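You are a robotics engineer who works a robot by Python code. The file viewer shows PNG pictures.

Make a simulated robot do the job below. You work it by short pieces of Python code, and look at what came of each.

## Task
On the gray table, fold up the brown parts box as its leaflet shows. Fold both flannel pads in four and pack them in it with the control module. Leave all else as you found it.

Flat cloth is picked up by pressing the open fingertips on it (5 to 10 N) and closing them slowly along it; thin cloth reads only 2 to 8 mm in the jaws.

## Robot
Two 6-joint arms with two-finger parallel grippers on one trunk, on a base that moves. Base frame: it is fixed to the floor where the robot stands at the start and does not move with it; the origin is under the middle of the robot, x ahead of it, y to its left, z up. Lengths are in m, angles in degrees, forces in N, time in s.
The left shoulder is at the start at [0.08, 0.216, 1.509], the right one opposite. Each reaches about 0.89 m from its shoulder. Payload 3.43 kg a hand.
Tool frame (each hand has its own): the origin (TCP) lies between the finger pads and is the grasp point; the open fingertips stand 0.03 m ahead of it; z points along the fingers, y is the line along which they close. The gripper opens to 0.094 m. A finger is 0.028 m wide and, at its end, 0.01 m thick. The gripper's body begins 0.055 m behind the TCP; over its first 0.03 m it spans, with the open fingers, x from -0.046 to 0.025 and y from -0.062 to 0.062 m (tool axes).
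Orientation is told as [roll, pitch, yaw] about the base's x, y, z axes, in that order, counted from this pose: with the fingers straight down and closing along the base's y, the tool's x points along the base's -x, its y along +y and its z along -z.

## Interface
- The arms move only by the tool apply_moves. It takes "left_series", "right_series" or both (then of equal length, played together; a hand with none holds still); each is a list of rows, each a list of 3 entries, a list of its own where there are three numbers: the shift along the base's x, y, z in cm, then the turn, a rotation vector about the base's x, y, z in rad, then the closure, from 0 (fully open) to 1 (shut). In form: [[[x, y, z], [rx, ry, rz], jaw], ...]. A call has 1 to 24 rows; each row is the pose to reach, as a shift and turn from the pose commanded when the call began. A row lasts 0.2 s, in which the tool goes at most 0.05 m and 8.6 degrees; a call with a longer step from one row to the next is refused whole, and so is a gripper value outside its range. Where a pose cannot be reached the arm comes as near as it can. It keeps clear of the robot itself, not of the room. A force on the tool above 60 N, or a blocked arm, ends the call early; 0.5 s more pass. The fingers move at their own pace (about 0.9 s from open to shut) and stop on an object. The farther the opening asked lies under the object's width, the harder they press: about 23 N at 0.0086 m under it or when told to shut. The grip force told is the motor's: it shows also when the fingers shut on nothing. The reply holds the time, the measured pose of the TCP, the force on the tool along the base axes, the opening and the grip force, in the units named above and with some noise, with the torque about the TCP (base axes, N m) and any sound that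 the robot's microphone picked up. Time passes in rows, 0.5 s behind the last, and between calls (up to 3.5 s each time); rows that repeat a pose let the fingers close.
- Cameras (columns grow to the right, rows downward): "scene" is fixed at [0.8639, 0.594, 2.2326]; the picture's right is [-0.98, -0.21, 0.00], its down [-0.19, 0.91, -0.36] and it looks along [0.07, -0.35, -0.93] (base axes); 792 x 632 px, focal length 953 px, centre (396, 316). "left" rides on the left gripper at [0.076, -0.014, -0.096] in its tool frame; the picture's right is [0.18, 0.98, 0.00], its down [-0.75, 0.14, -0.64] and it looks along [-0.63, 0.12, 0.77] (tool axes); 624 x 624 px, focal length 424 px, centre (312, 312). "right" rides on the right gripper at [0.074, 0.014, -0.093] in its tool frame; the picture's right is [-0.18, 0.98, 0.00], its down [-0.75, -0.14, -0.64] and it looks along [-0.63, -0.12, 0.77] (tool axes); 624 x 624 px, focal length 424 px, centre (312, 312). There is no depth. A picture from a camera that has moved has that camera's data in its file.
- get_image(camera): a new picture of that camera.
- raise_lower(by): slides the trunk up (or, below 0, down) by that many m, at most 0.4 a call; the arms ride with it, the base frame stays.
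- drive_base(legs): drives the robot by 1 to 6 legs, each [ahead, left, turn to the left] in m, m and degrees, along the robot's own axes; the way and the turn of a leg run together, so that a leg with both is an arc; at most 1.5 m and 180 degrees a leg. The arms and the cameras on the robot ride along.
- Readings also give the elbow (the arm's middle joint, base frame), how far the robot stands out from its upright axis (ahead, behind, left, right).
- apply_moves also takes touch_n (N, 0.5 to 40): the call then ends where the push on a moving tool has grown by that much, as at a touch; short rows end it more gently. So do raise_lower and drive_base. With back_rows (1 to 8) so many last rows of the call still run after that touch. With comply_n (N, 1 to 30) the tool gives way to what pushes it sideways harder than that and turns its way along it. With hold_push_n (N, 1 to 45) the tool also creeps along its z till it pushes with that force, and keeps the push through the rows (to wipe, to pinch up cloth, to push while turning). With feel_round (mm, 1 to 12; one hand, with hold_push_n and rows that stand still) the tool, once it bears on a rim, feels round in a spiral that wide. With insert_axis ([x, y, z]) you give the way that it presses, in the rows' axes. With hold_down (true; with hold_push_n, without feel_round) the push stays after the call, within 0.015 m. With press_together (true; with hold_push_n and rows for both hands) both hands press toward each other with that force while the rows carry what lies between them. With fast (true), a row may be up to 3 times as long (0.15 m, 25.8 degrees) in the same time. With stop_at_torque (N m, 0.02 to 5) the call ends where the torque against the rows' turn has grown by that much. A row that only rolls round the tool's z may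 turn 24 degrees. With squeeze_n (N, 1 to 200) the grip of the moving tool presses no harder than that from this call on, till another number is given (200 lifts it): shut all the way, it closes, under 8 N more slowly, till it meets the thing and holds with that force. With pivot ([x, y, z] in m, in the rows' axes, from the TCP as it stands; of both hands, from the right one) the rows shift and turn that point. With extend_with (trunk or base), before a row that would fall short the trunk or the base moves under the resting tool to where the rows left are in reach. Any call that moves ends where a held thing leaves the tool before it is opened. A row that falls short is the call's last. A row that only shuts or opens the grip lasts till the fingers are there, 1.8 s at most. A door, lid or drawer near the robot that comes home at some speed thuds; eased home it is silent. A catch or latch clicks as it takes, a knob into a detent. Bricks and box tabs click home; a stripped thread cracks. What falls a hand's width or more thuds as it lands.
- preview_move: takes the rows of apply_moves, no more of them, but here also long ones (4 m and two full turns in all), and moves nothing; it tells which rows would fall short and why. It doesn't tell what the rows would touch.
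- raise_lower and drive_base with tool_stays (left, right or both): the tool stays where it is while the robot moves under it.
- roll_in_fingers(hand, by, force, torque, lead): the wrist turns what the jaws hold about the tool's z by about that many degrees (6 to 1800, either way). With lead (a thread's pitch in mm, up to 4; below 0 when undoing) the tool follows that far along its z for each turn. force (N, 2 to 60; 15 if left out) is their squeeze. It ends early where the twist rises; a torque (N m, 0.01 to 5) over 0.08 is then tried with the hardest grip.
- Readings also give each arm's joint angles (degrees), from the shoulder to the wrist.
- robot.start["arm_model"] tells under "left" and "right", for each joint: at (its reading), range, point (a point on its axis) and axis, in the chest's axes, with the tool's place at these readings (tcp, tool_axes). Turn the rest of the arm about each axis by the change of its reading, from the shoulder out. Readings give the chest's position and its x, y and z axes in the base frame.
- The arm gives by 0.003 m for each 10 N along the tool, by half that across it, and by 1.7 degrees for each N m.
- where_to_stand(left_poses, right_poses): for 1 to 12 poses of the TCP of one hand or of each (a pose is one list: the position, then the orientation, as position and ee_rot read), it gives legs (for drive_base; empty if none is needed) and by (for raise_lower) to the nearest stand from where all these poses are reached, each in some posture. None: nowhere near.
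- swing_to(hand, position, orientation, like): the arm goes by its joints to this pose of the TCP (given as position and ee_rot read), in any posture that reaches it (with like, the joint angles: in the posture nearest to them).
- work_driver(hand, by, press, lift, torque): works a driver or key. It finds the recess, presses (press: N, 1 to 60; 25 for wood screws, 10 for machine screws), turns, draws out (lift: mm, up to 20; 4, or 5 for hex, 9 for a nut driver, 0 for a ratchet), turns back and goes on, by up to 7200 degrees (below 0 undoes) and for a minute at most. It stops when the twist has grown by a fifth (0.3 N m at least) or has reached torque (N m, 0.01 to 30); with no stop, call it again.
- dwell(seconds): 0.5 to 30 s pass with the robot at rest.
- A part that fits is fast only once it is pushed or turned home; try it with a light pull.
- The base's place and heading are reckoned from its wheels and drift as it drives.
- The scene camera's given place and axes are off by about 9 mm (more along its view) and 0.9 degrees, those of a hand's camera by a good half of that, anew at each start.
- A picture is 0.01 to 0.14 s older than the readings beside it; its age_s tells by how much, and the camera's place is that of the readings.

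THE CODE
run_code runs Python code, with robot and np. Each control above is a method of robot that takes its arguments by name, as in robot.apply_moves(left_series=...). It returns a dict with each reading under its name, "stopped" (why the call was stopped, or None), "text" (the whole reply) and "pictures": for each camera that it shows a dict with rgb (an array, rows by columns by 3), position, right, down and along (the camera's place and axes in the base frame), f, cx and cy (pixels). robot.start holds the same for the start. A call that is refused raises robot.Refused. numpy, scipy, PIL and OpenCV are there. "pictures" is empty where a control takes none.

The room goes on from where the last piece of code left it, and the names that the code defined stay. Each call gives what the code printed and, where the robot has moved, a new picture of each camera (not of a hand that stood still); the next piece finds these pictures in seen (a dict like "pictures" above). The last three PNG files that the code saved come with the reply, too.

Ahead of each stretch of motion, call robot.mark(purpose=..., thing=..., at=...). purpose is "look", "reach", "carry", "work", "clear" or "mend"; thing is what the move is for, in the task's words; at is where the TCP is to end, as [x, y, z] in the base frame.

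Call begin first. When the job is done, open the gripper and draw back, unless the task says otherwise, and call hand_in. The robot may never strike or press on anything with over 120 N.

Request:
begin()

```text
The code runs in /workdir/runs/start0.
t: 0.0
left_position: [0.5223, 0.209, 1.0634]
left_ee_rot: [0.0, 0.0, 0.0]
left_force: [0.0, 0.0, 0.0]
left_ft_torque: [0.0, 0.0, 0.0]
left_width: 0.094
left_gripper_force: 0.1
left_joint angles: [-0.9, 16.4, 0.0, 98.0, 0.0, -114.4, 0.9]
left_elbow: [0.218, 0.214, 1.171]
right_position: [0.4564, -0.1733, 1.0315]
right_ee_rot: [0.0, 0.0, 0.0]
right_force: [0.0, 0.0, 0.0]
right_ft_torque: [0.0, 0.0, 0.0]
right_width: 0.094
right_gripper_force: 0.1
right_joint angles: [-6.4, 5.3, 0.0, 106.8, 0.0, -112.2, 6.4]
right_elbow: [0.15, -0.208, 1.151]
trunk travel left (down, up): [-0.84, 0.0]
robot x, y, heading: [-0.0003, -0.0006, -0.2]
stands out: [0.57, 0.33, 0.3, 0.3]
chest position: [0.0003, 0.0, 1.5084]
chest axes: [[1.0, 0.0, -0.0002], [0.0, 1.0, 0.0], [0.0002, 0.0, 1.0]]
at 0 s; pictures: scene, right, left
```

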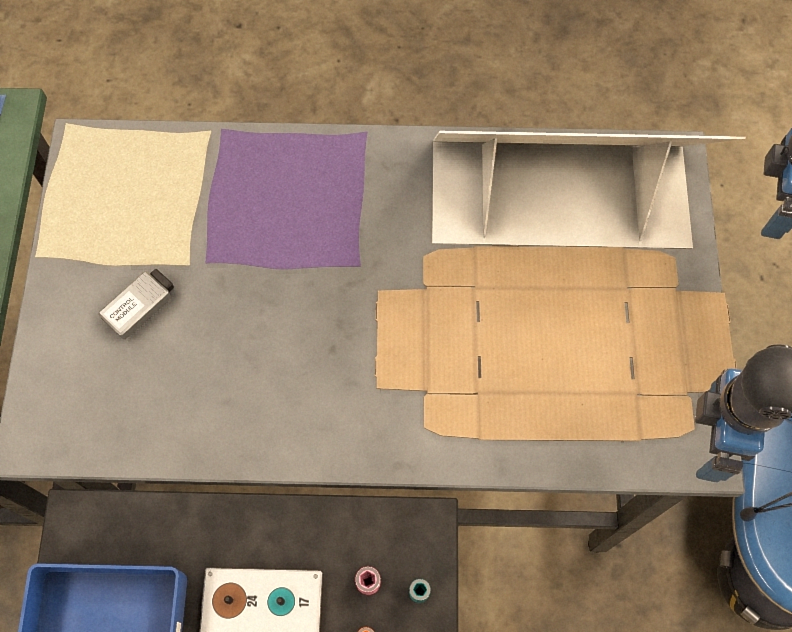

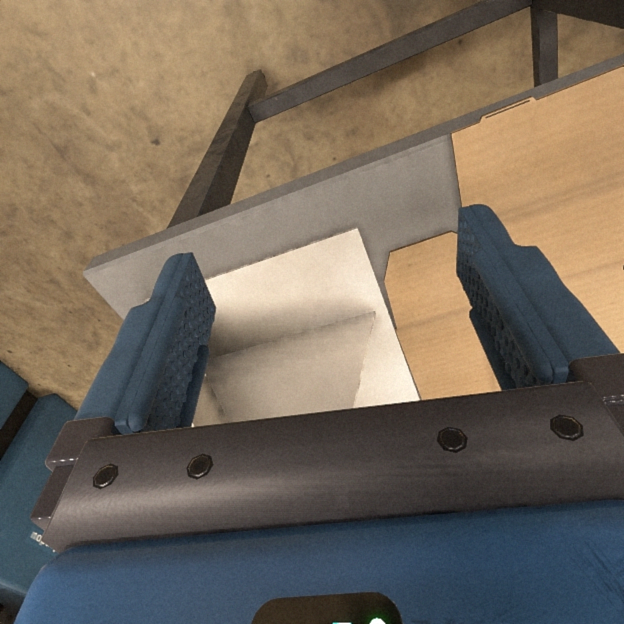

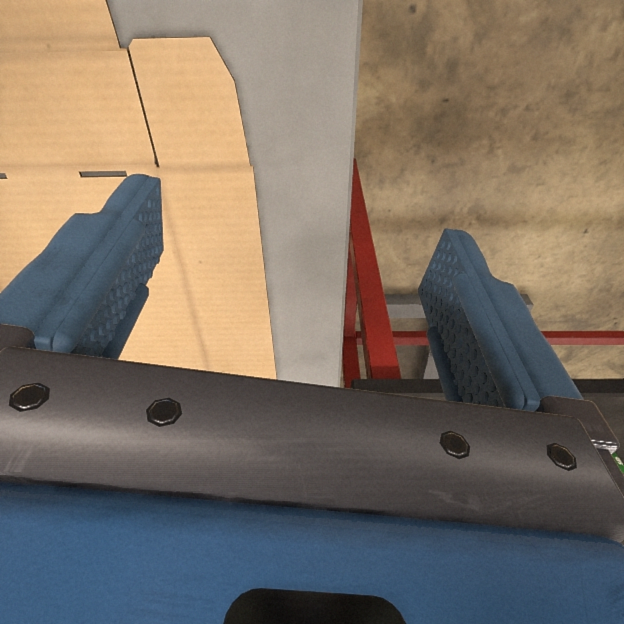

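```python
import numpy as np, cv2
from PIL import Image
S=robot.start
print(S.keys())
for k,p in S['pictures'].items():
    print(k,{a:b for a,b in p.items() if a!='rgb'})
print(S['arm_model'])
def ray(p,u,v):
    d=np.array(p['along'])+np.array(p['right'])*(u-p['cx'])/p['f']+np.array(p['down'])*(v-p['cy'])/p['f']
    return np.array(p['position']),d/np.linalg.norm(d)
def onz(p,u,v,z):
    o,d=ray(p,u,v); return o+d*(z-o[2])/d[2]
def proj(p,X):
    d=np.array(X)-np.array(p['position'])
    z=d@np.array(p['along'])
    return np.array([p['cx']+p['f']*(d@np.array(p['right']))/z,p['cy']+p['f']*(d@np.array(p['down']))/z])
def crop(p,x0,y0,x1,y1,s,name):
    im=Image.fromarray(p['rgb']).crop((x0,y0,x1,y1)).resize((int((x1-x0)*s),int((y1-y0)*s)),Image.BICUBIC); im.save(name)
sc=S['pictures']['scene']
crop(sc,360,110,792,470,3,'a.png')
crop(sc,0,100,400,400,3,'b.png')
```

```text
dict_keys(['stopped', 'text', 't', 'left_position', 'left_ee_rot', 'left_force', 'left_ft_torque', 'left_width', 'left_gripper_force', 'left_joint angles', 'left_elbow', 'right_position', 'right_ee_rot', 'right_force', 'right_ft_torque', 'right_width', 'right_gripper_force', 'right_joint angles', 'right_elbow', 'trunk travel left (down, up)', 'robot x, y, heading', 'stands out', 'chest position', 'chest axes', 'pictures', 'arm_model'])
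scene {'position': array([0.8639, 0.594 , 2.2326]), 'right': array([-0.9781, -0.208 ,  0.    ]), 'down': array([-0.194 ,  0.9123, -0.3606]), 'along': array([ 0.075 , -0.3527, -0.9327]), 'f': 953.2, 'cx': 396.0, 'cy': 316.0, 'age_s': 0.068}
right {'position': array([ 0.3823, -0.1591,  1.1246]), 'right': array([ 0.1824,  0.9832, -0.0014]), 'down': array([ 0.7539, -0.139 ,  0.642 ]), 'along': array([ 0.6311, -0.1182, -0.7667]), 'f': 424.0, 'cx': 312.0, 'cy': 312.0, 'age_s': 0.069}
left {'position': array([0.4466, 0.1946, 1.16  ]), 'right': array([-1.859e-01,  9.826e-01, -7.000e-04]), 'down': array([0.7532, 0.143 , 0.6421]), 'along': array([ 0.6309,  0.1189, -0.7667]), 'f': 424.0, 'cx': 312.0, 'cy': 312.0, 'age_s': 0.077}
{'left': {'at': [-0.87, 16.36, 0.0, 98.04, -0.03, -114.39, 0.87], 'range': [[-107.0, 107.0], [-66.0, 124.0], [0.0, 0.0], [2.0, 147.0], [-164.0, 164.0], [-115.0, 115.0], [-172.0, 172.0]], 'point': [[0.0796, 0.2156, 0.1021], [0.0797, 0.2156, 0.0002], [0.1103, 0.2152, -0.1041], [0.2173, 0.2135, -0.3371], [0.3251, 0.2119, -0.3288], [0.5218, 0.2089, -0.2396], [0.5218, 0.2089, -0.3096]], 'axis': [[-0.0002, 0.0, 1.0], [-0.0152, -0.9999, 0.0], [0.0, 0.0, 0.0], [-0.0152, -0.9999, 0.0], [-0.9105, 0.0138, -0.4132], [-0.015, -0.9999, -0.0004], [-0.0004, -0.0004, 1.0]], 'slides': [False, False, False, False, False, False, False], 'tcp': [0.5218, 0.209, -0.4446], 'tool_axes': [[-1.0, -0.0001, -0.0004], [-0.0001, 1.0, 0.0004], [0.0004, 0.0004, -1.0]]}, 'right': {'at': [-6.42, 5.35, 0.0, 106.83, -0.01, -112.2, 6.42], 'range': [[-107.0, 107.0], [-66.0, 124.0], [0.0, 0.0], [2.0, 147.0], [-164.0, 164.0], [-115.0, 115.0], [-172.0, 172.0]], 'point': [[0.0796, -0.2156, 0.1021], [0.0797, -0.2156, 0.0002], [0.0898, -0.2145, -0.108], [0.1499, -0.2077, -0.3572], [0.2573, -0.1957, -0.3531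], [0.456, -0.1733, -0.2715], [0.456, -0.1733, -0.3415]], 'axis': [[0.0002, 0.0, -1.0], [0.1118, -0.9937, 0.0], [0.0, 0.0, 0.0], [0.1118, -0.9937, 0.0], [0.9201, 0.1035, 0.3777], [0.1117, -0.9937, 0.0001], [-0.0001, -0.0001, -1.0]], 'slides': [False, False, False, False, False, False, False], 'tcp': [0.456, -0.1733, -0.4765], 'tool_axes': [[-1.0, 0.0001, 0.0001], [0.0001, 1.0, -0.0001], [-0.0001, -0.0001, -1.0]]}}
at 0 s; pictures: a.png, b.png
```

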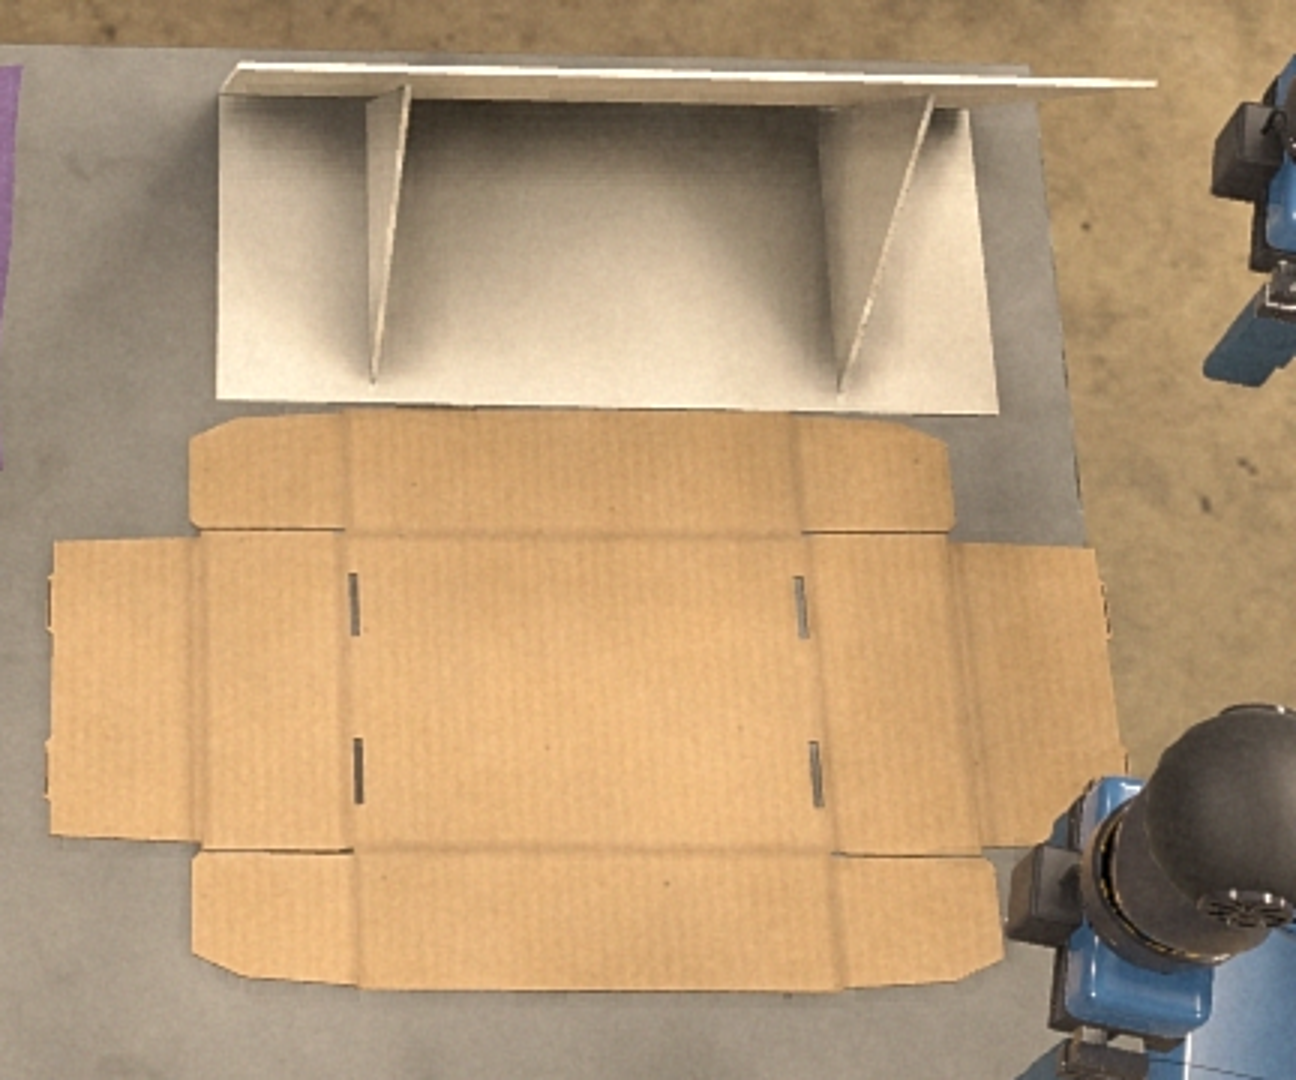

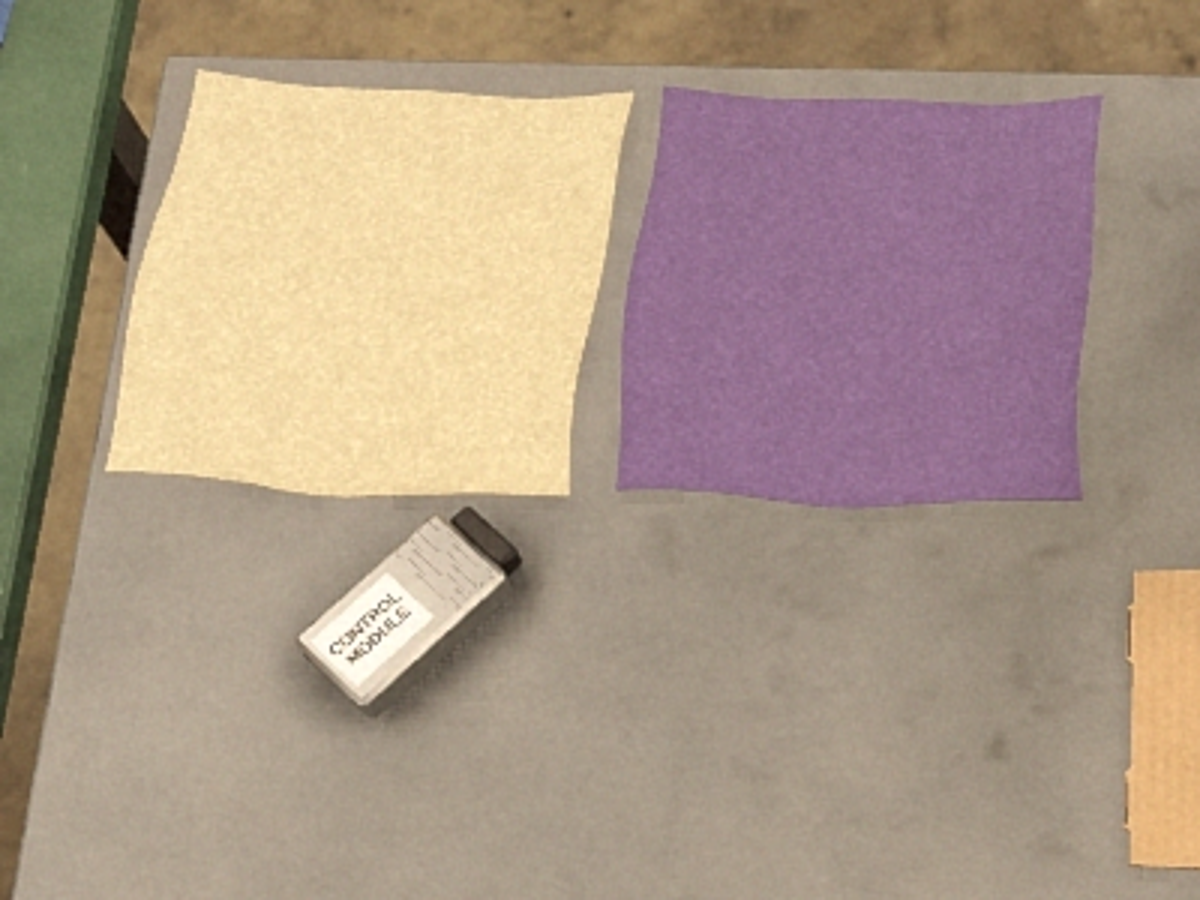

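```python
def tri(rays):
    A=np.zeros((3,3));b=np.zeros(3)
    for o,d in rays:
        M=np.eye(3)-np.outer(d,d);A+=M;b+=M@o
    X=np.linalg.solve(A,b)
    return X,[float(np.linalg.norm((np.eye(3)-np.outer(d,d))@(X-o))) for o,d in rays]
L=S['pictures']['left'];R=S['pictures']['right']
A=lambda u,v:(360+u/3,110+v/3)
for a,l in [((1003,958),(210,37)),((955,978),(235,80)),((845,988),(250,165)),((818,806),(126,173)),((814,741),(80,173)),((835,853),(157,165))]:
    print(tri([ray(sc,*A(*a)),ray(L,*l)]))
for a,l in [((998,413),(358,229)),((1093,548),(452,134)),((1030,66),(84,270)),((946,440),(389,252)),((840,392),(375,312))]:
    print(tri([ray(sc,*A(*a)),ray(R,*l)]))
crop(L,0,0,400,400,3,'a.png');crop(R,60,40,624,420,2.2,'b.png')
```

```text
(array([0.49793024, 0.14053965, 0.82199041]), [0.006225651621981833, 0.006225651621981763])
(array([0.5207767 , 0.15765594, 0.82297753]), [0.004898296421119291, 0.0048982964211191325])
(array([0.57623707, 0.17547906, 0.83074582]), [0.006011569611667068, 0.006011569611667145])
(array([0.59969833, 0.08348338, 0.83639394]), [0.007335345362140389, 0.007335345362140246])
(array([0.60556829, 0.04998228, 0.83933553]), [0.007504524750048727, 0.007504524750048745])
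(array([0.58873017, 0.10671232, 0.8355191 ]), [0.0069460512661910605, 0.006946051266190998])
(array([ 0.53651919, -0.15004427,  0.84451761]), [0.005277618775138251, 0.005277618775138295])
(array([ 0.48052024, -0.0830104 ,  0.84056144]), [0.005670644740917248, 0.005670644740917319])
(array([ 0.53663717, -0.36909713,  0.84372154]), [0.003492288792274953, 0.0034922887922752507])
(array([ 0.56169956, -0.12897636,  0.84285043]), [0.0050654795843099775, 0.005065479584309979])
(array([ 0.61987531, -0.14507626,  0.84365647]), [0.004712930797205591, 0.004712930797205715])
at 0 s; pictures: a.png, b.png
```

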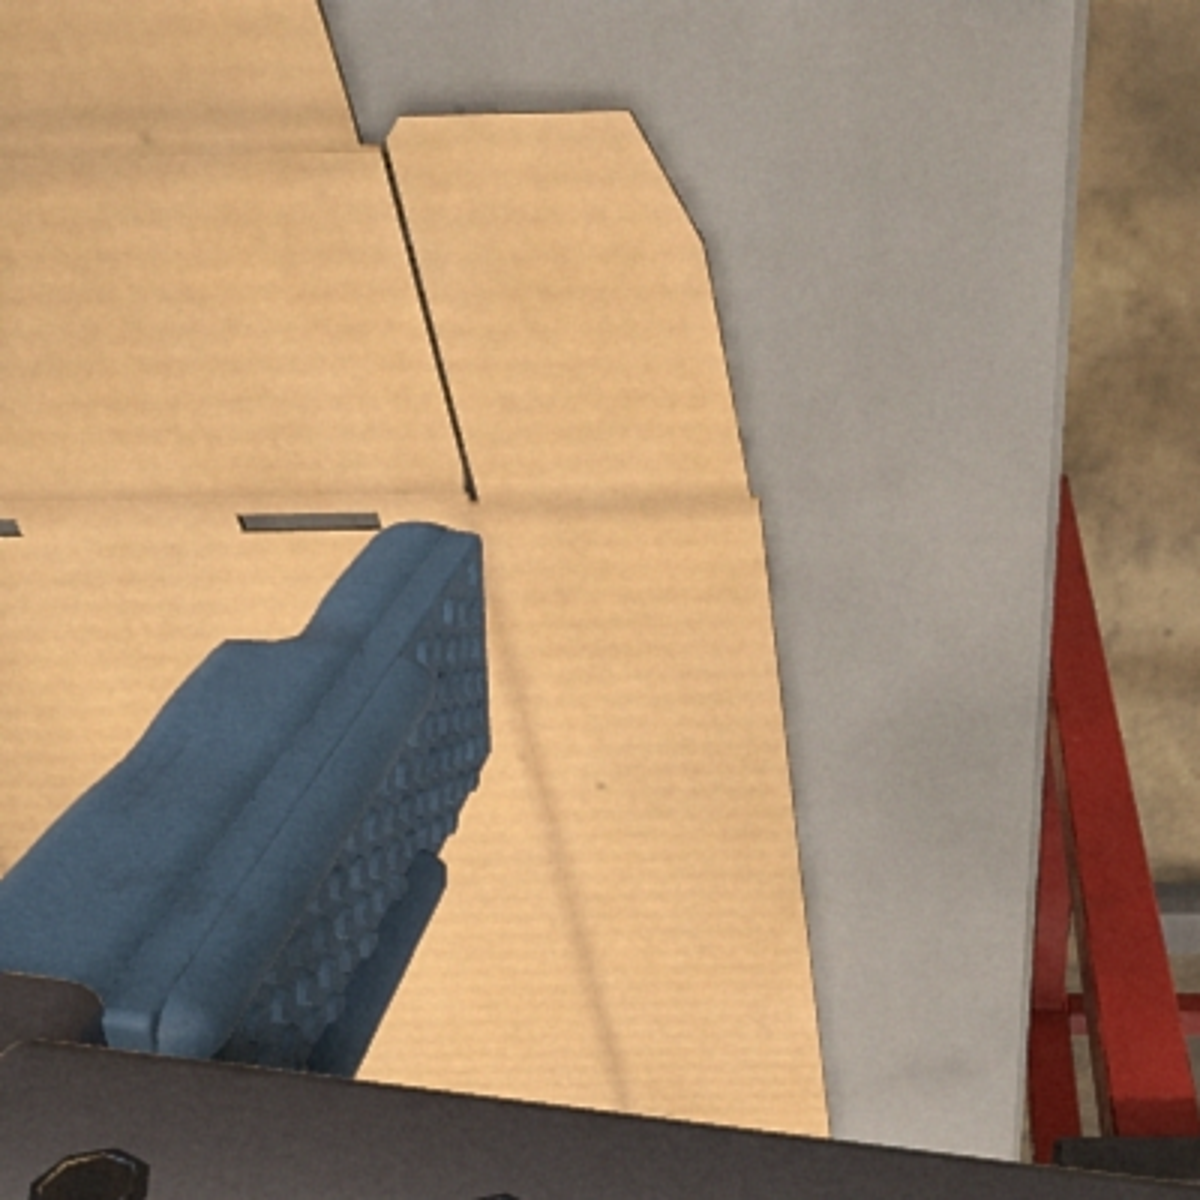

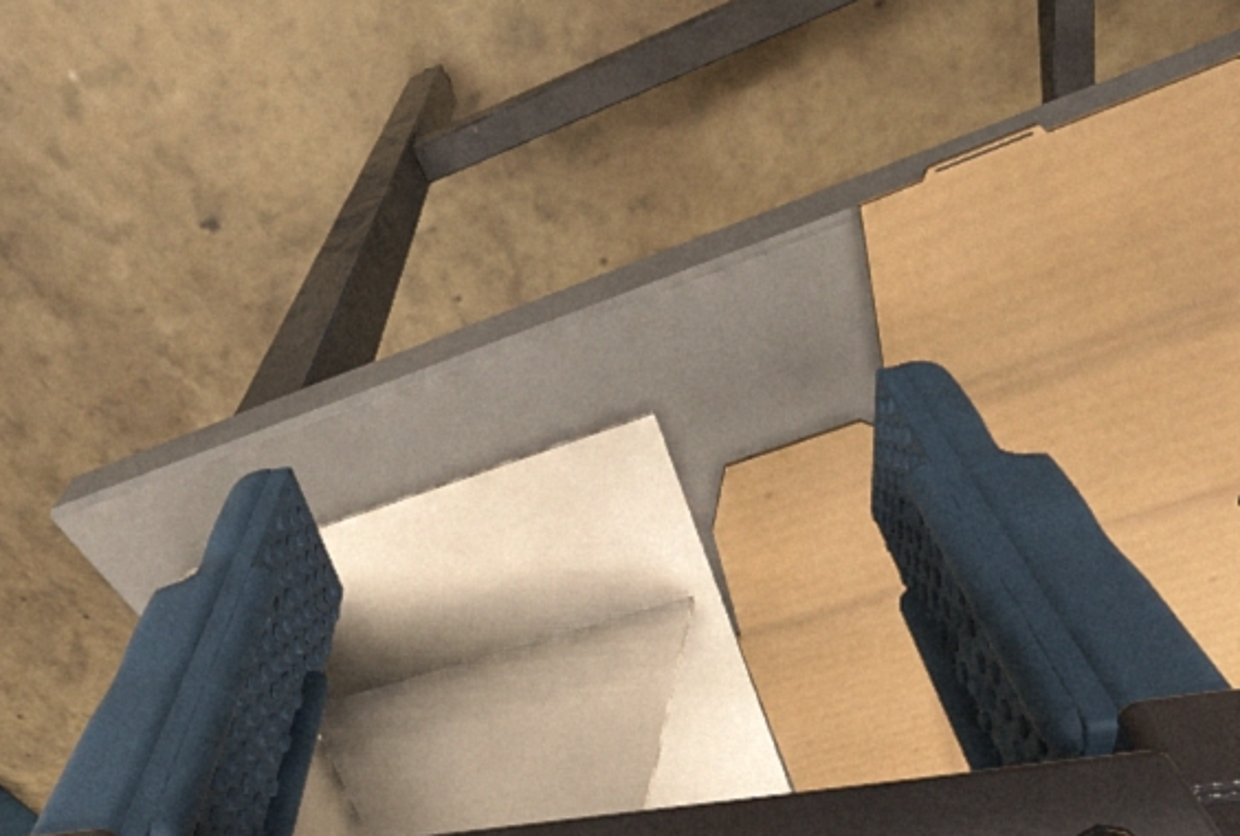

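```python
np.set_printoptions(precision=4,suppress=True,linewidth=160)
Z=0.835
pts={'table c1':(703,132),'table c2':(56,119),'table c3':(0,476),'table c4':(742,492),
'floor a':A(345,530),'floor b':A(803,535),'floor c':A(835,853),'floor d':A(354,850),
'wallN l':A(344,409),'wallN r':A(795,413),'wallS l':A(358,989),'wallS r':A(845,990),
'innerL t':A(55,541),'innerL b':A(50,834),'innerR t':A(1093,548),
'outL t':A(202,531),'outL b':A(203,850),'outR t':A(947,533),'outR b':A(982,856),
'stand1':A(217,398),'stand2':A(998,413),'stand3':A(968,111),'stand4':A(220,94),
'y1':(65,123),'y2':(211,131),'y3':(190,265),'y4':(35,257),'p1':(221,129),'p2':(367,132),'p3':(360,266),'p4':(206,263),'mod':(135,303),
'green':(45,92),'black1':(457,498),'black2':(50,490)}
for k,v in pts.items(): print(k,onz(sc,*v,Z))
# stand's top
for z in (1.0,1.05,1.1,1.15):
    print(z,onz(sc,*A(240,64),z),onz(sc,*A(1157,84),z))
```

```text
table c1 [ 0.5359 -0.3708  0.835 ]
table c2 [ 1.6195 -0.1666  0.835 ]
table c3 [1.4954 0.4348 0.835 ]
table c4 [0.4221 0.2307 0.835 ]
floor a [ 0.8638 -0.0096  0.835 ]
floor b [ 0.6258 -0.0572  0.835 ]
floor c [0.5885 0.1139 0.835 ]
floor d [0.8278 0.1631 0.835 ]
wallN l [ 0.8769 -0.0792  0.835 ]
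wallN r [ 0.6388 -0.1274  0.835 ]
wallS l [0.813  0.2337 0.835 ]
wallS r [0.5753 0.1836 0.835 ]
innerL t [1.0128 0.0286 0.835 ]
innerL b [0.9806 0.187  0.835 ]
innerR t [ 0.4749 -0.0817  0.835 ]
outL t [0.9378 0.0068 0.835 ]
outL b [0.9028 0.1791 0.835 ]
outR t [ 0.5513 -0.0743  0.835 ]
outR b [0.5154 0.0999 0.835 ]
stand1 [ 0.9452 -0.0713  0.835 ]
stand2 [ 0.5318 -0.1501  0.835 ]
stand3 [ 0.5667 -0.3342  0.835 ]
stand4 [ 0.9804 -0.2575  0.835 ]
y1 [ 1.6019 -0.1623  0.835 ]
y2 [ 1.3539 -0.1988  0.835 ]
y3 [1.318  0.0484 0.835 ]
y4 [1.5662 0.0868 0.835 ]
p1 [ 1.3384 -0.2062  0.835 ]
p2 [ 1.0942 -0.252   0.835 ]
p3 [ 1.0507 -0.0066  0.835 ]
p4 [1.2938 0.0397 0.835 ]
mod [1.3843 0.1297 0.835 ]
green [ 1.6563 -0.2144  0.835 ]
black1 [0.8295 0.3263 0.835 ]
black2 [1.4162 0.4391 0.835 ]
1.0 [ 0.9602 -0.176   1.    ] [ 0.5113 -0.2597  1.    ]
1.05 [ 0.9563 -0.1448  1.05  ] [ 0.5256 -0.2251  1.05  ]
1.1 [ 0.9524 -0.1136  1.1   ] [ 0.5399 -0.1905  1.1   ]
1.15 [ 0.9485 -0.0823  1.15  ] [ 0.5542 -0.1558  1.15  ]
at 0 s; pictures: none, as the robot has not moved
```

```python
from scipy.spatial.transform import Rotation as Rot, Slerp
from scipy.optimize import least_squares
R0=np.diag([-1.,1.,-1.])
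def rpy2R(r): return Rot.from_euler('xyz',r,degrees=True).as_matrix()@R0
def R2rpy(R): return Rot.from_matrix(R@R0.T).as_euler('xyz',degrees=True)
def unit(v): v=np.array(v,float); return v/np.linalg.norm(v)
def Rzx(z,x):
    z=unit(z);x=np.array(x,float);x=unit(x-z*(x@z));return np.column_stack([x,np.cross(z,x),z])
def Rzy(z,y):
    z=unit(z);y=np.array(y,float);y=unit(y-z*(y@z));return np.column_stack([np.cross(y,z),y,z])
AM=S['arm_model']
def fk(h,q):
    m=AM[h];Rm=np.eye(3);t=np.zeros(3);P=[]
    for i in range(7):
        p=np.array(m['point'][i]);P.append(Rm@p+t)
        a=np.array(m['axis'][i])
        if np.linalg.norm(a)<.5: continue
        Ri=Rot.from_rotvec(unit(a)*np.radians(q[i]-m['at'][i])).as_matrix()
        t=Rm@(p-Ri@p)+t;Rm=Rm@Ri
    return Rm@np.array(m['tcp'])+t,Rm@np.array(m['tool_axes']).T,np.array(P)
IDX=[0,1,3,4,5,6]
def ik(h,p,R,q0,chest=None):
    if chest is None: chest=(np.array(last['chest position']),np.array(last['chest axes']).T)
    c,C=chest;pc=C.T@(np.array(p)-c);Rc=C.T@R
    rg=np.array(AM[h]['range'])[IDX]
    def f(x):
        q=np.zeros(7);q[IDX]=x;a,b,_=fk(h,q)
        return np.r_[a-pc,0.2*Rot.from_matrix(b@Rc.T).as_rotvec()]
    x0=np.clip(np.array(q0,float)[IDX],rg[:,0]+1e-3,rg[:,1]-1e-3)
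    s=least_squares(f,x0,bounds=(rg[:,0],rg[:,1]),x_scale=30)
    q=np.zeros(7);q[IDX]=s.x
    return q,float(np.linalg.norm(s.fun)),(C@fk(h,q)[2].T).T+c
last=S
cmd={h:[np.array(S[h+'_position']),rpy2R(S[h+'_ee_rot']),0.0] for h in('left','right')}
def meas(h,r=None):
    r=r or last; return np.array(r[h+'_position']),rpy2R(r[h+'_ee_rot'])
def show(r,hs=('left','right')):
    print('t',r['t'],'stopped:',r['stopped'])
    for h in hs: print(' ',h,np.array(r[h+'_position']),r[h+'_ee_rot'],'F',r[h+'_force'],'T',r[h+'_ft_torque'],'w',r[h+'_width'],'g',r[h+'_gripper_force'],'q',r[h+'_joint angles'])
    ex=[l for l in r['text'].split('\n') if not l.startswith(('left_','right_','t:','trunk travel','robot x','stands out','chest'))]
    if ex: print('  ',ex)
def path(start,wps,step=0.04,ang=7.5):
    "start=(p,R,j); wps=[(p,R,j[,n])] -> absolute rows"
    out=[];p0,R0_,j0=start
    for w in wps:
        p,R,j=w[:3];p=p0 if p is None else np.array(p,float);R=R0_ if R is None else R;j=j0 if j is None else j
        rv=Rot.from_matrix(R@R0_.T).as_rotvec()
        n=max(1,int(np.ceil(np.linalg.norm(p-p0)/step)),int(np.ceil(np.degrees(np.linalg.norm(rv))/ang)))
        if len(w)>3: n=max(n,w[3])
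        for i in range(1,n+1):
            s=i/n;out.append((p0+(p-p0)*s,Rot.from_rotvec(rv*s).as_matrix()@R0_,j0+(j-j0)*s))
        p0,R0_,j0=p,R,j
    return out
def rel(h,rows):
    p0,Ra,_=cmd[h]
    return [[((p-p0)*100).tolist(),Rot.from_matrix(R@Ra.T).as_rotvec().tolist(),float(np.clip(j,0,1))] for p,R,j in rows]
def preview(left=None,right=None):
    kw={}
    if left: kw['left_series']=rel('left',left)
    if right: kw['right_series']=rel('right',right)
    print(robot.preview_move(**kw)['text'])
camT={'right':(np.array([0.074,0.014,-0.093]),np.array([[-0.18,0.98,0],[-0.75,-0.14,-0.64],[-0.63,-0.12,0.77]])),}
for h in('left','right'):
    p=S['pictures'][h];tp,tR=meas(h,S)
    camT[h]=(tR.T@(p['position']-tp),np.array([tR.T@p[k] for k in('right','down','along')]))
def camat(h,p,R):
    o,a=camT[h];return dict(position=p+R@o,right=R@a[0],down=R@a[1],along=R@a[2],f=424.,cx=312.,cy=312.)
board=[(0.5667,-0.3342,0.835),(0.9804,-0.2575,0.835),(0.954,-0.126,1.08),(0.534,-0.204,1.08)]
ctr=np.mean(board,0)
def lookpose(h,c,target,px=(335,150),xhint=(0,0,-1)):
    o,a=camT[h];dt=unit(a[2]+a[0]*(px[0]-312)/424+a[1]*(px[1]-312)/424)
    d=unit(np.array(target)-c)
    Rt=Rzx(dt,(1,0,0));Rw=Rzx(d,xhint);R=Rw@Rt.T
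    return np.array(c)-R@o,R
for c in [(0.58,-0.58,1.17),(0.62,-0.56,1.19),(0.6,-0.58,1.22)]:
    p,R=lookpose('right',np.array(c),ctr)
    q,e,P=ik('right',p,R,S['right_joint angles'])
    print(c,p,R2rpy(R),q,e,[proj(camat('right',p,R),b).round() for b in board])
```

```text
(0.58, -0.58, 1.17) [ 0.6452 -0.4813  1.151 ] [  0.6656 -42.3527  62.9145] [ 37.677   55.3598   0.      35.8085  41.8784 -98.6464 -97.0951] 1.257190252302381e-08 [array([ 495., -245.]), array([161., 122.]), array([267., 314.]), array([649., 198.])]
(0.62, -0.56, 1.19) [ 0.677  -0.4585  1.1616] [  0.6656 -37.745   67.1654] [  33.1339   65.4316    0.       18.9669   36.9172  -92.4741 -101.5767] 6.082465322939545e-12 [array([ 516., -251.]), array([148., 123.]), array([253., 329.]), array([669., 196.])]
(0.6, -0.58, 1.22) [ 0.6595 -0.4807  1.1889] [  0.6656 -36.4153  65.5727] [  35.3401   59.7682    0.       36.1322   36.3912 -101.8824  -95.3101] 4.913731253535334e-09 [array([ 484., -203.]), array([165., 130.]), array([262., 320.]), array([636., 184.])]
at 0 s; pictures: none, as the robot has not moved
```

```python
from scipy.optimize import minimize
def chest(): return (np.array(last['chest position']),np.array(last['chest axes']).T)
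def fkw(h,q,ch=None):
    c,C=ch or chest();a,b,P=fk(h,q);return C@a+c,C@b,(C@P.T).T+c
nb=unit(np.cross(np.subtract(board[1],board[0]),np.subtract(board[3],board[0])))
print(nb)
def cost(x,h='right'):
    q=np.zeros(7);q[IDX]=x;p,R,P=fkw(h,q);c=camat(h,p,R)
    if min((np.array(b)-c['position'])@c['along'] for b in board)<0.05: return 1e4
    uv=np.array([proj(c,b) for b in board])
    pen=np.sum(np.maximum(0,15-uv)**2)+np.sum(np.maximum(0,uv[:,0]-610)**2)+np.sum(np.maximum(0,uv[:,1]-235)**2)
    area=abs(cv2.contourArea(uv.astype(np.float32)))
    e=np.linalg.norm(uv[1]-uv[2])
    clear=(p+0.03*R[:,2]-ctr)@nb
    return pen*0.05-np.sqrt(area)-e+1e5*max(0,0.15-clear)**2
rg=np.array(AM['right']['range'])[IDX]+np.array([6,-6])
best=[]
for x0 in ([37,55,36,42,-98,-97],[45,60,30,30,-100,-80],[50,60,30,50,-105,-110],[40,70,20,60,-100,-120]):
    s=minimize(cost,x0,method='Powell',bounds=rg,options=dict(maxfev=4000))
    q=np.zeros(7);q[IDX]=s.x;p,R,P=fkw('right',q)
    print(round(s.fun),q.round(),p,R2rpy(R).round(),[proj(camat('right',p,R),b).round().tolist() for b in board])
```

```text
[ 0.1599 -0.8627  0.4798]
10000 [-53. 118.   0. 141.  37. -26. 166.] [-0.0646 -0.3195  1.913 ] [140. -48.  84.] [[367.0, 292.0], [276.0, 221.0], [245.0, 146.0], [354.0, 217.0]]
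10000 [ 46.  62.   0.  26.  34. 109. 166.] [ 0.411  -0.719   1.4805] [-143.   -5.  -69.] [[264.0, 219.0], [449.0, 78.0], [594.0, 163.0], [401.0, 350.0]]
10000 [-53. 118.   0. 141.  37.  26. -88.] [ 0.0057 -0.4056  1.774 ] [ 78.  39. 151.] [[-1064.0, 849.0], [-41164.0, 12310.0], [2867.0, -566.0], [-2583.0, 1737.0]]
10000 [ 83. 118.   0. 141. -22.  26. 166.] [ 0.0885 -0.0141  1.7622] [-68. -52. 160.] [[334.0, 829.0], [573.0, 920.0], [780.0, 1075.0], [424.0, 945.0]]
at 0 s; pictures: none, as the robot has not moved
```

```python
def res(x,h='right',ch=None,vmax=240):
    q=np.zeros(7);q[IDX]=x;p,R,P=fkw(h,q,ch);c=camat(h,p,R)
    uv=np.array([proj(c,b) for b in board])
    e=[np.linalg.norm(uv[i]-uv[(i+1)%4]) for i in range(4)]
    clear=(p+0.03*R[:,2]-ctr)@nb
    return np.r_[np.maximum(0,15-uv).ravel(),np.maximum(0,uv[:,0]-610),np.maximum(0,uv[:,1]-vmax),0.15*(np.array([450,260,450,260])-e),1000*max(0,0.15-clear)]
for ch in (None,(np.array([0.05,0,1.36]),np.eye(3))):
  for x0 in ([37,55,36,42,-98,-97],[45,60,30,30,-100,-80],[50,60,30,50,-105,-110]):
    s=least_squares(res,x0,bounds=(rg[:,0],rg[:,1]),x_scale=30,kwargs=dict(ch=ch))
    q=np.zeros(7);q[IDX]=s.x;p,R,P=fkw('right',q,ch)
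    print(round(s.cost),q.round(),p,R2rpy(R).round(),[proj(camat('right',p,R),b).round().tolist() for b in board])
```

```text
81 [   8.   76.    0.   32.    3. -109. -118.] [ 0.7444 -0.301   1.3127] [ -0.  -3. 111.] [[475.0, 14.0], [94.0, 14.0], [46.0, 241.0], [522.0, 241.0]]
1119 [  60.   54.    0.   12.   54. -108.  -65.] [ 0.4593 -0.557   1.0829] [ 64. -26. -14.] [[158.0, 11.0], [235.0, 243.0], [394.0, 245.0], [505.0, 11.0]]
81 [   8.   85.    0.   12.    3.  -99. -119.] [ 0.7548 -0.299   1.3127] [ -0.  -3. 111.] [[485.0, 14.0], [103.0, 14.0], [58.0, 241.0], [533.0, 241.0]]
80 [   8.   99.    0.    9.    3. -109. -118.] [ 0.7867 -0.293   1.3126] [ -1.  -3. 111.] [[514.0, 14.0], [133.0, 14.0], [95.0, 241.0], [570.0, 241.0]]
909 [  60.   44.    0.   12.   70. -104. -108.] [ 0.5123 -0.5075  0.8888] [ 66. -69. -14.] [[387.0, 9.0], [177.0, 152.0], [331.0, 243.0], [611.0, 244.0]]
80 [   8.   99.    0.    9.    3. -109. -118.] [ 0.7867 -0.293   1.3126] [ -1.  -3. 111.] [[514.0, 14.0], [133.0, 14.0], [95.0, 241.0], [570.0, 241.0]]
at 0 s; pictures: none, as the robot has not moved
```

```python
q0=np.array(S['right_joint angles']);q1=np.array([11,76,0,32,5,-106,-115.])
p,R,P=fkw('right',q1);print(p,R2rpy(R),[proj(camat('right',p,R),b).round().tolist() for b in board])
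pl=np.array([0.742,-0.33,1.312]);Rl=rpy2R([3,-4,111])
print(ik('right',pl,Rl,q1)[:2],[proj(camat('right',pl,Rl),b).round().tolist() for b in board])
rows=path(cmd['right'],[((0.47,-0.20,1.13),rpy2R([0,-13,10]),0),((0.56,-0.25,1.22),rpy2R([8,-13,40]),0),(pl,Rl,0)])
q=q0
for p,R,j in rows:
    q,e,P=ik('right',p,R,q);print(p,q.round(),round(e,4))
preview(right=rows)
```

```text
[ 0.7518 -0.3287  1.3155] [ -3.8854  -3.441  105.5774] [[505.0, 19.0], [140.0, 56.0], [108.0, 271.0], [557.0, 251.0]]
(array([  10.3636,   84.8326,    0.    ,   12.462 ,    1.8808, -101.3079, -121.1567]), 0.0030680546254019778) [[434.0, 41.0], [63.0, 45.0], [27.0, 276.0], [484.0, 260.0]]
[ 0.4609 -0.1822  1.0643] [  -5.    5.    0.  113.    0. -114.    2.] 0.0
[ 0.4655 -0.1911  1.0972] [  -3.    5.    0.  119.    1. -115.   -3.] 0.0019
[ 0.47 -0.2   1.13] [  -1.    5.    0.  124.    2. -115.   -8.] 0.0068
[ 0.488 -0.21   1.148] [   2.    9.    0.  122.    6. -115.  -15.] 0.0171
[ 0.506 -0.22   1.166] [   5.   12.    0.  120.   10. -115.  -21.] 0.0277
[ 0.524 -0.23   1.184] [   7.   16.    0.  117.   14. -115.  -27.] 0.0383
[ 0.542 -0.24   1.202] [  10.   20.    0.  113.   18. -115.  -33.] 0.0486
[ 0.56 -0.25  1.22] [  11.   24.    0.  108.   21. -115.  -39.] 0.0584
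[ 0.5782 -0.258   1.2292] [  12.   28.    0.  103.   21. -115.  -46.] 0.0618
[ 0.5964 -0.266   1.2384] [  12.   33.    0.   97.   20. -115.  -54.] 0.064
[ 0.6146 -0.274   1.2476] [  12.   38.    0.   90.   18. -115.  -63.] 0.0645
[ 0.6328 -0.282   1.2568] [  12.   44.    0.   81.   16. -115.  -71.] 0.0626
[ 0.651 -0.29   1.266] [  11.   52.    0.   67.   13. -115.  -81.] 0.0572
[ 0.6692 -0.298   1.2752] [  11.   66.    0.   43.   10. -115.  -91.] 0.0447
[ 0.6874 -0.306   1.2844] [  11.   69.    0.   39.    7. -115.  -98.] 0.0292
[ 0.7056 -0.314   1.2936] [  11.   71.    0.   38.    6. -115. -106.] 0.0134
[ 0.7238 -0.322   1.3028] [  10.   73.    0.   36.    4. -114. -113.] 0.0
[ 0.742 -0.33   1.312] [  10.   85.    0.   12.    2. -101. -121.] 0.0031
right hand would fall short: row 3, 4, 5, 6, 7, 8, 9, 10, 11, 12, 13, 14, 15, 16, 17, 18 (row 3: joint 5 at its end (1 is at the shoulder); short by 0.036 m and 5.0 degrees; no clear posture reaches the last pose from here; it does with the tool turned by [-6.0, -14.0, 0.0] degrees about the base axes; with extend_with the robot looks for a place from which the rows are in reach)
at 0 s; pictures: scene
```

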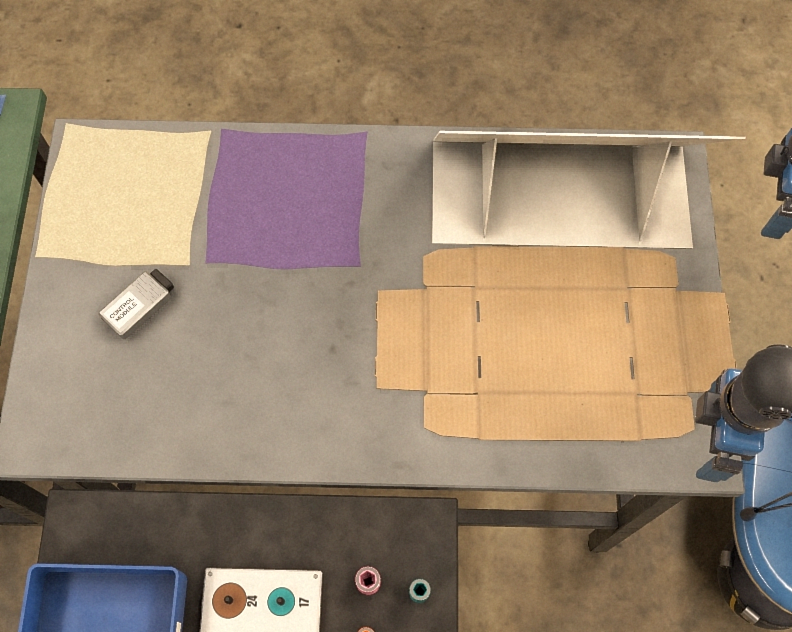

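```python
def jpath(h,qs,j=None,step=0.04,ang=7.5,ch=None):
    "joint-space polyline -> rows, spaced evenly by the tool's step limits"
    qs=np.array(qs,float);fine=[]
    for a,b in zip(qs[:-1],qs[1:]):
        for s in np.linspace(0,1,60,endpoint=False): fine.append(a+(b-a)*s)
    fine.append(qs[-1]);ps=[fkw(h,q,ch)[:2] for q in fine]
    d=[0]
    for (a,A_),(b,B_) in zip(ps[:-1],ps[1:]):
        d.append(d[-1]+max(np.linalg.norm(a-b)/step,np.degrees(Rot.from_matrix(B_@A_.T).magnitude())/ang))
    n=int(np.ceil(d[-1]));j0=cmd[h][2];j=j0 if j is None else j
    fine=np.array(fine);out=[]
    for i in range(1,n+1):
        q=np.array([np.interp(d[-1]*i/n,d,fine[:,k]) for k in range(7)])
        p,R,_=fkw(h,q,ch);out.append((p,R,j0+(j-j0)*i/n))
    return out
rows=jpath('right',[q0,[-5,14,0,118,0,-108,0],[3,42,0,85,2,-108,-50],q1])
for p,R,j in rows: print(p,R2rpy(R).round(),p+0.03*R[:,2])
preview(right=rows)
```

```text
[ 0.4817 -0.173   1.0609] [ 0. -6.  1.] [ 0.4847 -0.1726  1.0311]
[ 0.5052 -0.173   1.0925] [  1. -12.   2.] [ 0.5112 -0.1724  1.0631]
[ 0.5262 -0.1736  1.1257] [  1. -18.   4.] [ 0.5352 -0.1728  1.0971]
[ 0.5445 -0.1747  1.1606] [  0. -23.   5.] [ 0.5564 -0.1737  1.1331]
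[ 0.5721 -0.1822  1.1693] [ -3. -23.  12.] [ 0.5839 -0.1813  1.1417]
[ 0.5995 -0.1916  1.1777] [ -6. -22.  20.] [ 0.6109 -0.1908  1.1499]
[ 0.6255 -0.2023  1.1883] [ -9. -20.  28.] [ 0.6365 -0.2016  1.1604]
[ 0.6499 -0.2143  1.2011] [-11. -18.  35.] [ 0.6605 -0.2137  1.173 ]
[ 0.6724 -0.2273  1.2158] [-13. -16.  43.] [ 0.6826 -0.2268  1.1876]
[ 0.6927 -0.2413  1.232 ] [-14. -13.  50.] [ 0.7024 -0.2408  1.2037]
[ 0.7085 -0.2517  1.2388] [-13. -10.  57.] [ 0.7172 -0.2511  1.2101]
[ 0.722  -0.2625  1.2468] [-13.  -8.  63.] [ 0.7297 -0.2617  1.2178]
[ 0.7333 -0.2735  1.2559] [-11.  -6.  70.] [ 0.7399 -0.2727  1.2267]
[ 0.7421 -0.2848  1.2661] [-10.  -4.  77.] [ 0.7477 -0.2837  1.2367]
[ 0.7484 -0.2961  1.2773] [-8. -3. 84.] [ 0.753  -0.2948  1.2477]
[ 0.7522 -0.3073  1.2893] [-7. -3. 91.] [ 0.7557 -0.3057  1.2596]
[ 0.7533 -0.3182  1.3021] [-5. -3. 98.] [ 0.7558 -0.3163  1.2723]
[ 0.7518 -0.3287  1.3155] [ -4.  -3. 106.] [ 0.7532 -0.3264  1.2857]
every row is in reach
at 0 s; pictures: scene
```

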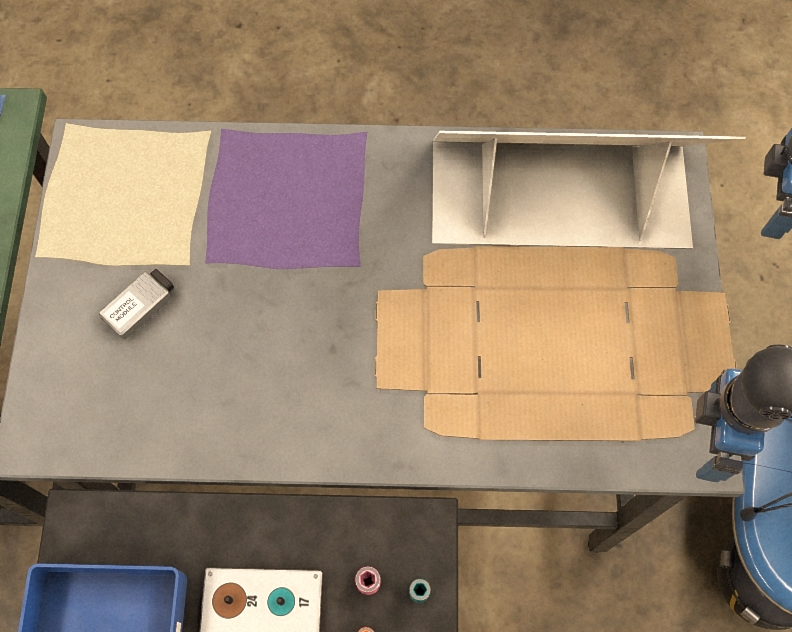

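```python
qa,e,_=ik('right',(0.465,-0.17,1.13),rpy2R([0,-22,0]),q0);print(qa,e)
qb,e,_=ik('right',(0.54,-0.19,1.2),rpy2R([0,-32,10]),qa);print(qb,e)
rows=jpath('right',[q0,qa,qb,[6,50,0,75,2,-108,-60],q1])
for p,R,j in rows: print(p,R2rpy(R).round(),p+0.03*R[:,2])
def run(left=None,right=None,quiet=False,**kw):
    global last
    n=max(len(left or []),len(right or []))
    if left and len(left)<n: left=left+[left[-1]]*(n-len(left))
    if right and len(right)<n: right=right+[right[-1]]*(n-len(right))
    for i in range(0,n,24):
        k=dict(kw);hs=[]
        for h,rs in(('left',left),('right',right)):
            if rs: k[h+'_series']=rel(h,rs[i:i+24]);hs.append((h,rs[i:i+24]))
        r=robot.apply_moves(**k);last=r
        for h,rs in hs:
            if r['stopped'] or 'hold_push_n' in kw or 'comply_n' in kw:
                p,R=meas(h,r);cmd[h]=[p,R,rs[-1][2] if not r['stopped'] else cmd[h][2]]
            else: cmd[h]=list(rs[-1])
        if r['stopped']: break
    if not quiet: show(r,[h for h,_ in hs])
    return r
preview(right=rows)
```

```text
[  -8.4187    0.9324    0.      128.5268   -3.3046 -107.6486    6.8081] 9.121411278081024e-09
[  -1.0975   12.2988    0.      125.7599    4.8968 -106.3158   -6.1911] 5.817096166153291e-11
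[ 0.4625 -0.1718  1.0624] [-0. -7.  0.] [ 0.4663 -0.1719  1.0327]
[ 0.4656 -0.1706  1.096 ] [ -0. -15.   0.] [ 0.4733 -0.1707  1.067 ]
[ 0.4665 -0.1702  1.1311] [  0. -22.   0.] [ 0.4778 -0.1701  1.1033]
[ 0.497  -0.1758  1.1563] [  1. -26.   4.] [ 0.51   -0.1745  1.1293]
[ 0.525  -0.1841  1.1834] [  1. -30.   8.] [ 0.5397 -0.1818  1.1574]
[ 0.5551 -0.1942  1.1998] [ -2. -31.  13.] [ 0.5703 -0.1916  1.1741]
[ 0.5896 -0.2051  1.2017] [ -6. -28.  21.] [ 0.6038 -0.2031  1.1754]
[ 0.6217 -0.2173  1.2071] [-10. -25.  29.] [ 0.6349 -0.2158  1.1803]
[ 0.651  -0.2306  1.2158] [-12. -21.  36.] [ 0.6632 -0.2295  1.1884]
[ 0.6773 -0.2449  1.2275] [-14. -17.  43.] [ 0.6884 -0.2442  1.1997]
[ 0.7001 -0.2599  1.2421] [-14. -14.  49.] [ 0.7101 -0.2596  1.2138]
[ 0.7193 -0.2755  1.2592] [-14. -10.  56.] [ 0.7281 -0.2754  1.2306]
[ 0.7301 -0.2836  1.2654] [-13.  -8.  63.] [ 0.738  -0.2833  1.2365]
[ 0.7389 -0.2914  1.272 ] [-12.  -6.  70.] [ 0.7457 -0.2909  1.2428]
[ 0.7457 -0.2993  1.2794] [-10.  -4.  77.] [ 0.7514 -0.2984  1.25  ]
[ 0.7504 -0.307   1.2876] [-9. -3. 84.] [ 0.755  -0.3058  1.2579]
[ 0.753  -0.3145  1.2963] [-7. -3. 91.] [ 0.7566 -0.313   1.2666]
[ 0.7534 -0.3218  1.3057] [-5. -3. 98.] [ 0.756  -0.3199  1.2758]
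[ 0.7518 -0.3287  1.3155] [ -4.  -3. 106.] [ 0.7532 -0.3264  1.2857]
every row is in reach
at 0 s; pictures: scene
```

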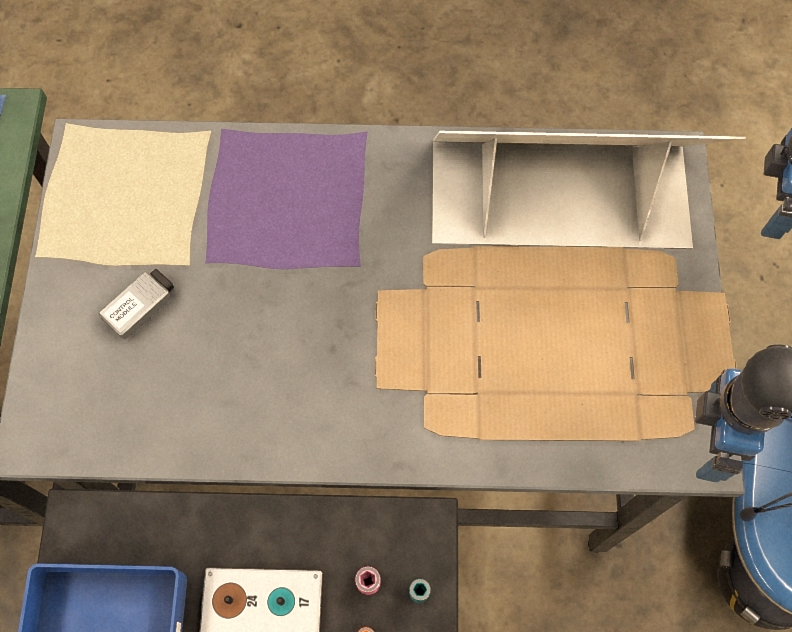

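```python
robot.mark(purpose='look',thing='leaflet',at=rows[-1][0].tolist())
r=run(right=rows)
pic_leaf=robot.get_image(camera='right')['pictures']['right']
crop(pic_leaf,0,0,624,330,2.4,'a.png')
```

```text
t 4.3 stopped: None
  right [ 0.7509 -0.3292  1.3155] [-4.0, -3.5, 105.6] F [-0.9, -1.9, 0.4] T [0.3, -0.12, -0.01] w 0.094 g 0.1 q [11.1, 75.4, 0.0, 33.4, 5.1, -106.6, -114.9]
   ["right joints allow a turn about the tool's z of: [280.0, -50.0]"]
at 4 s; pictures: scene, right, a.png
```

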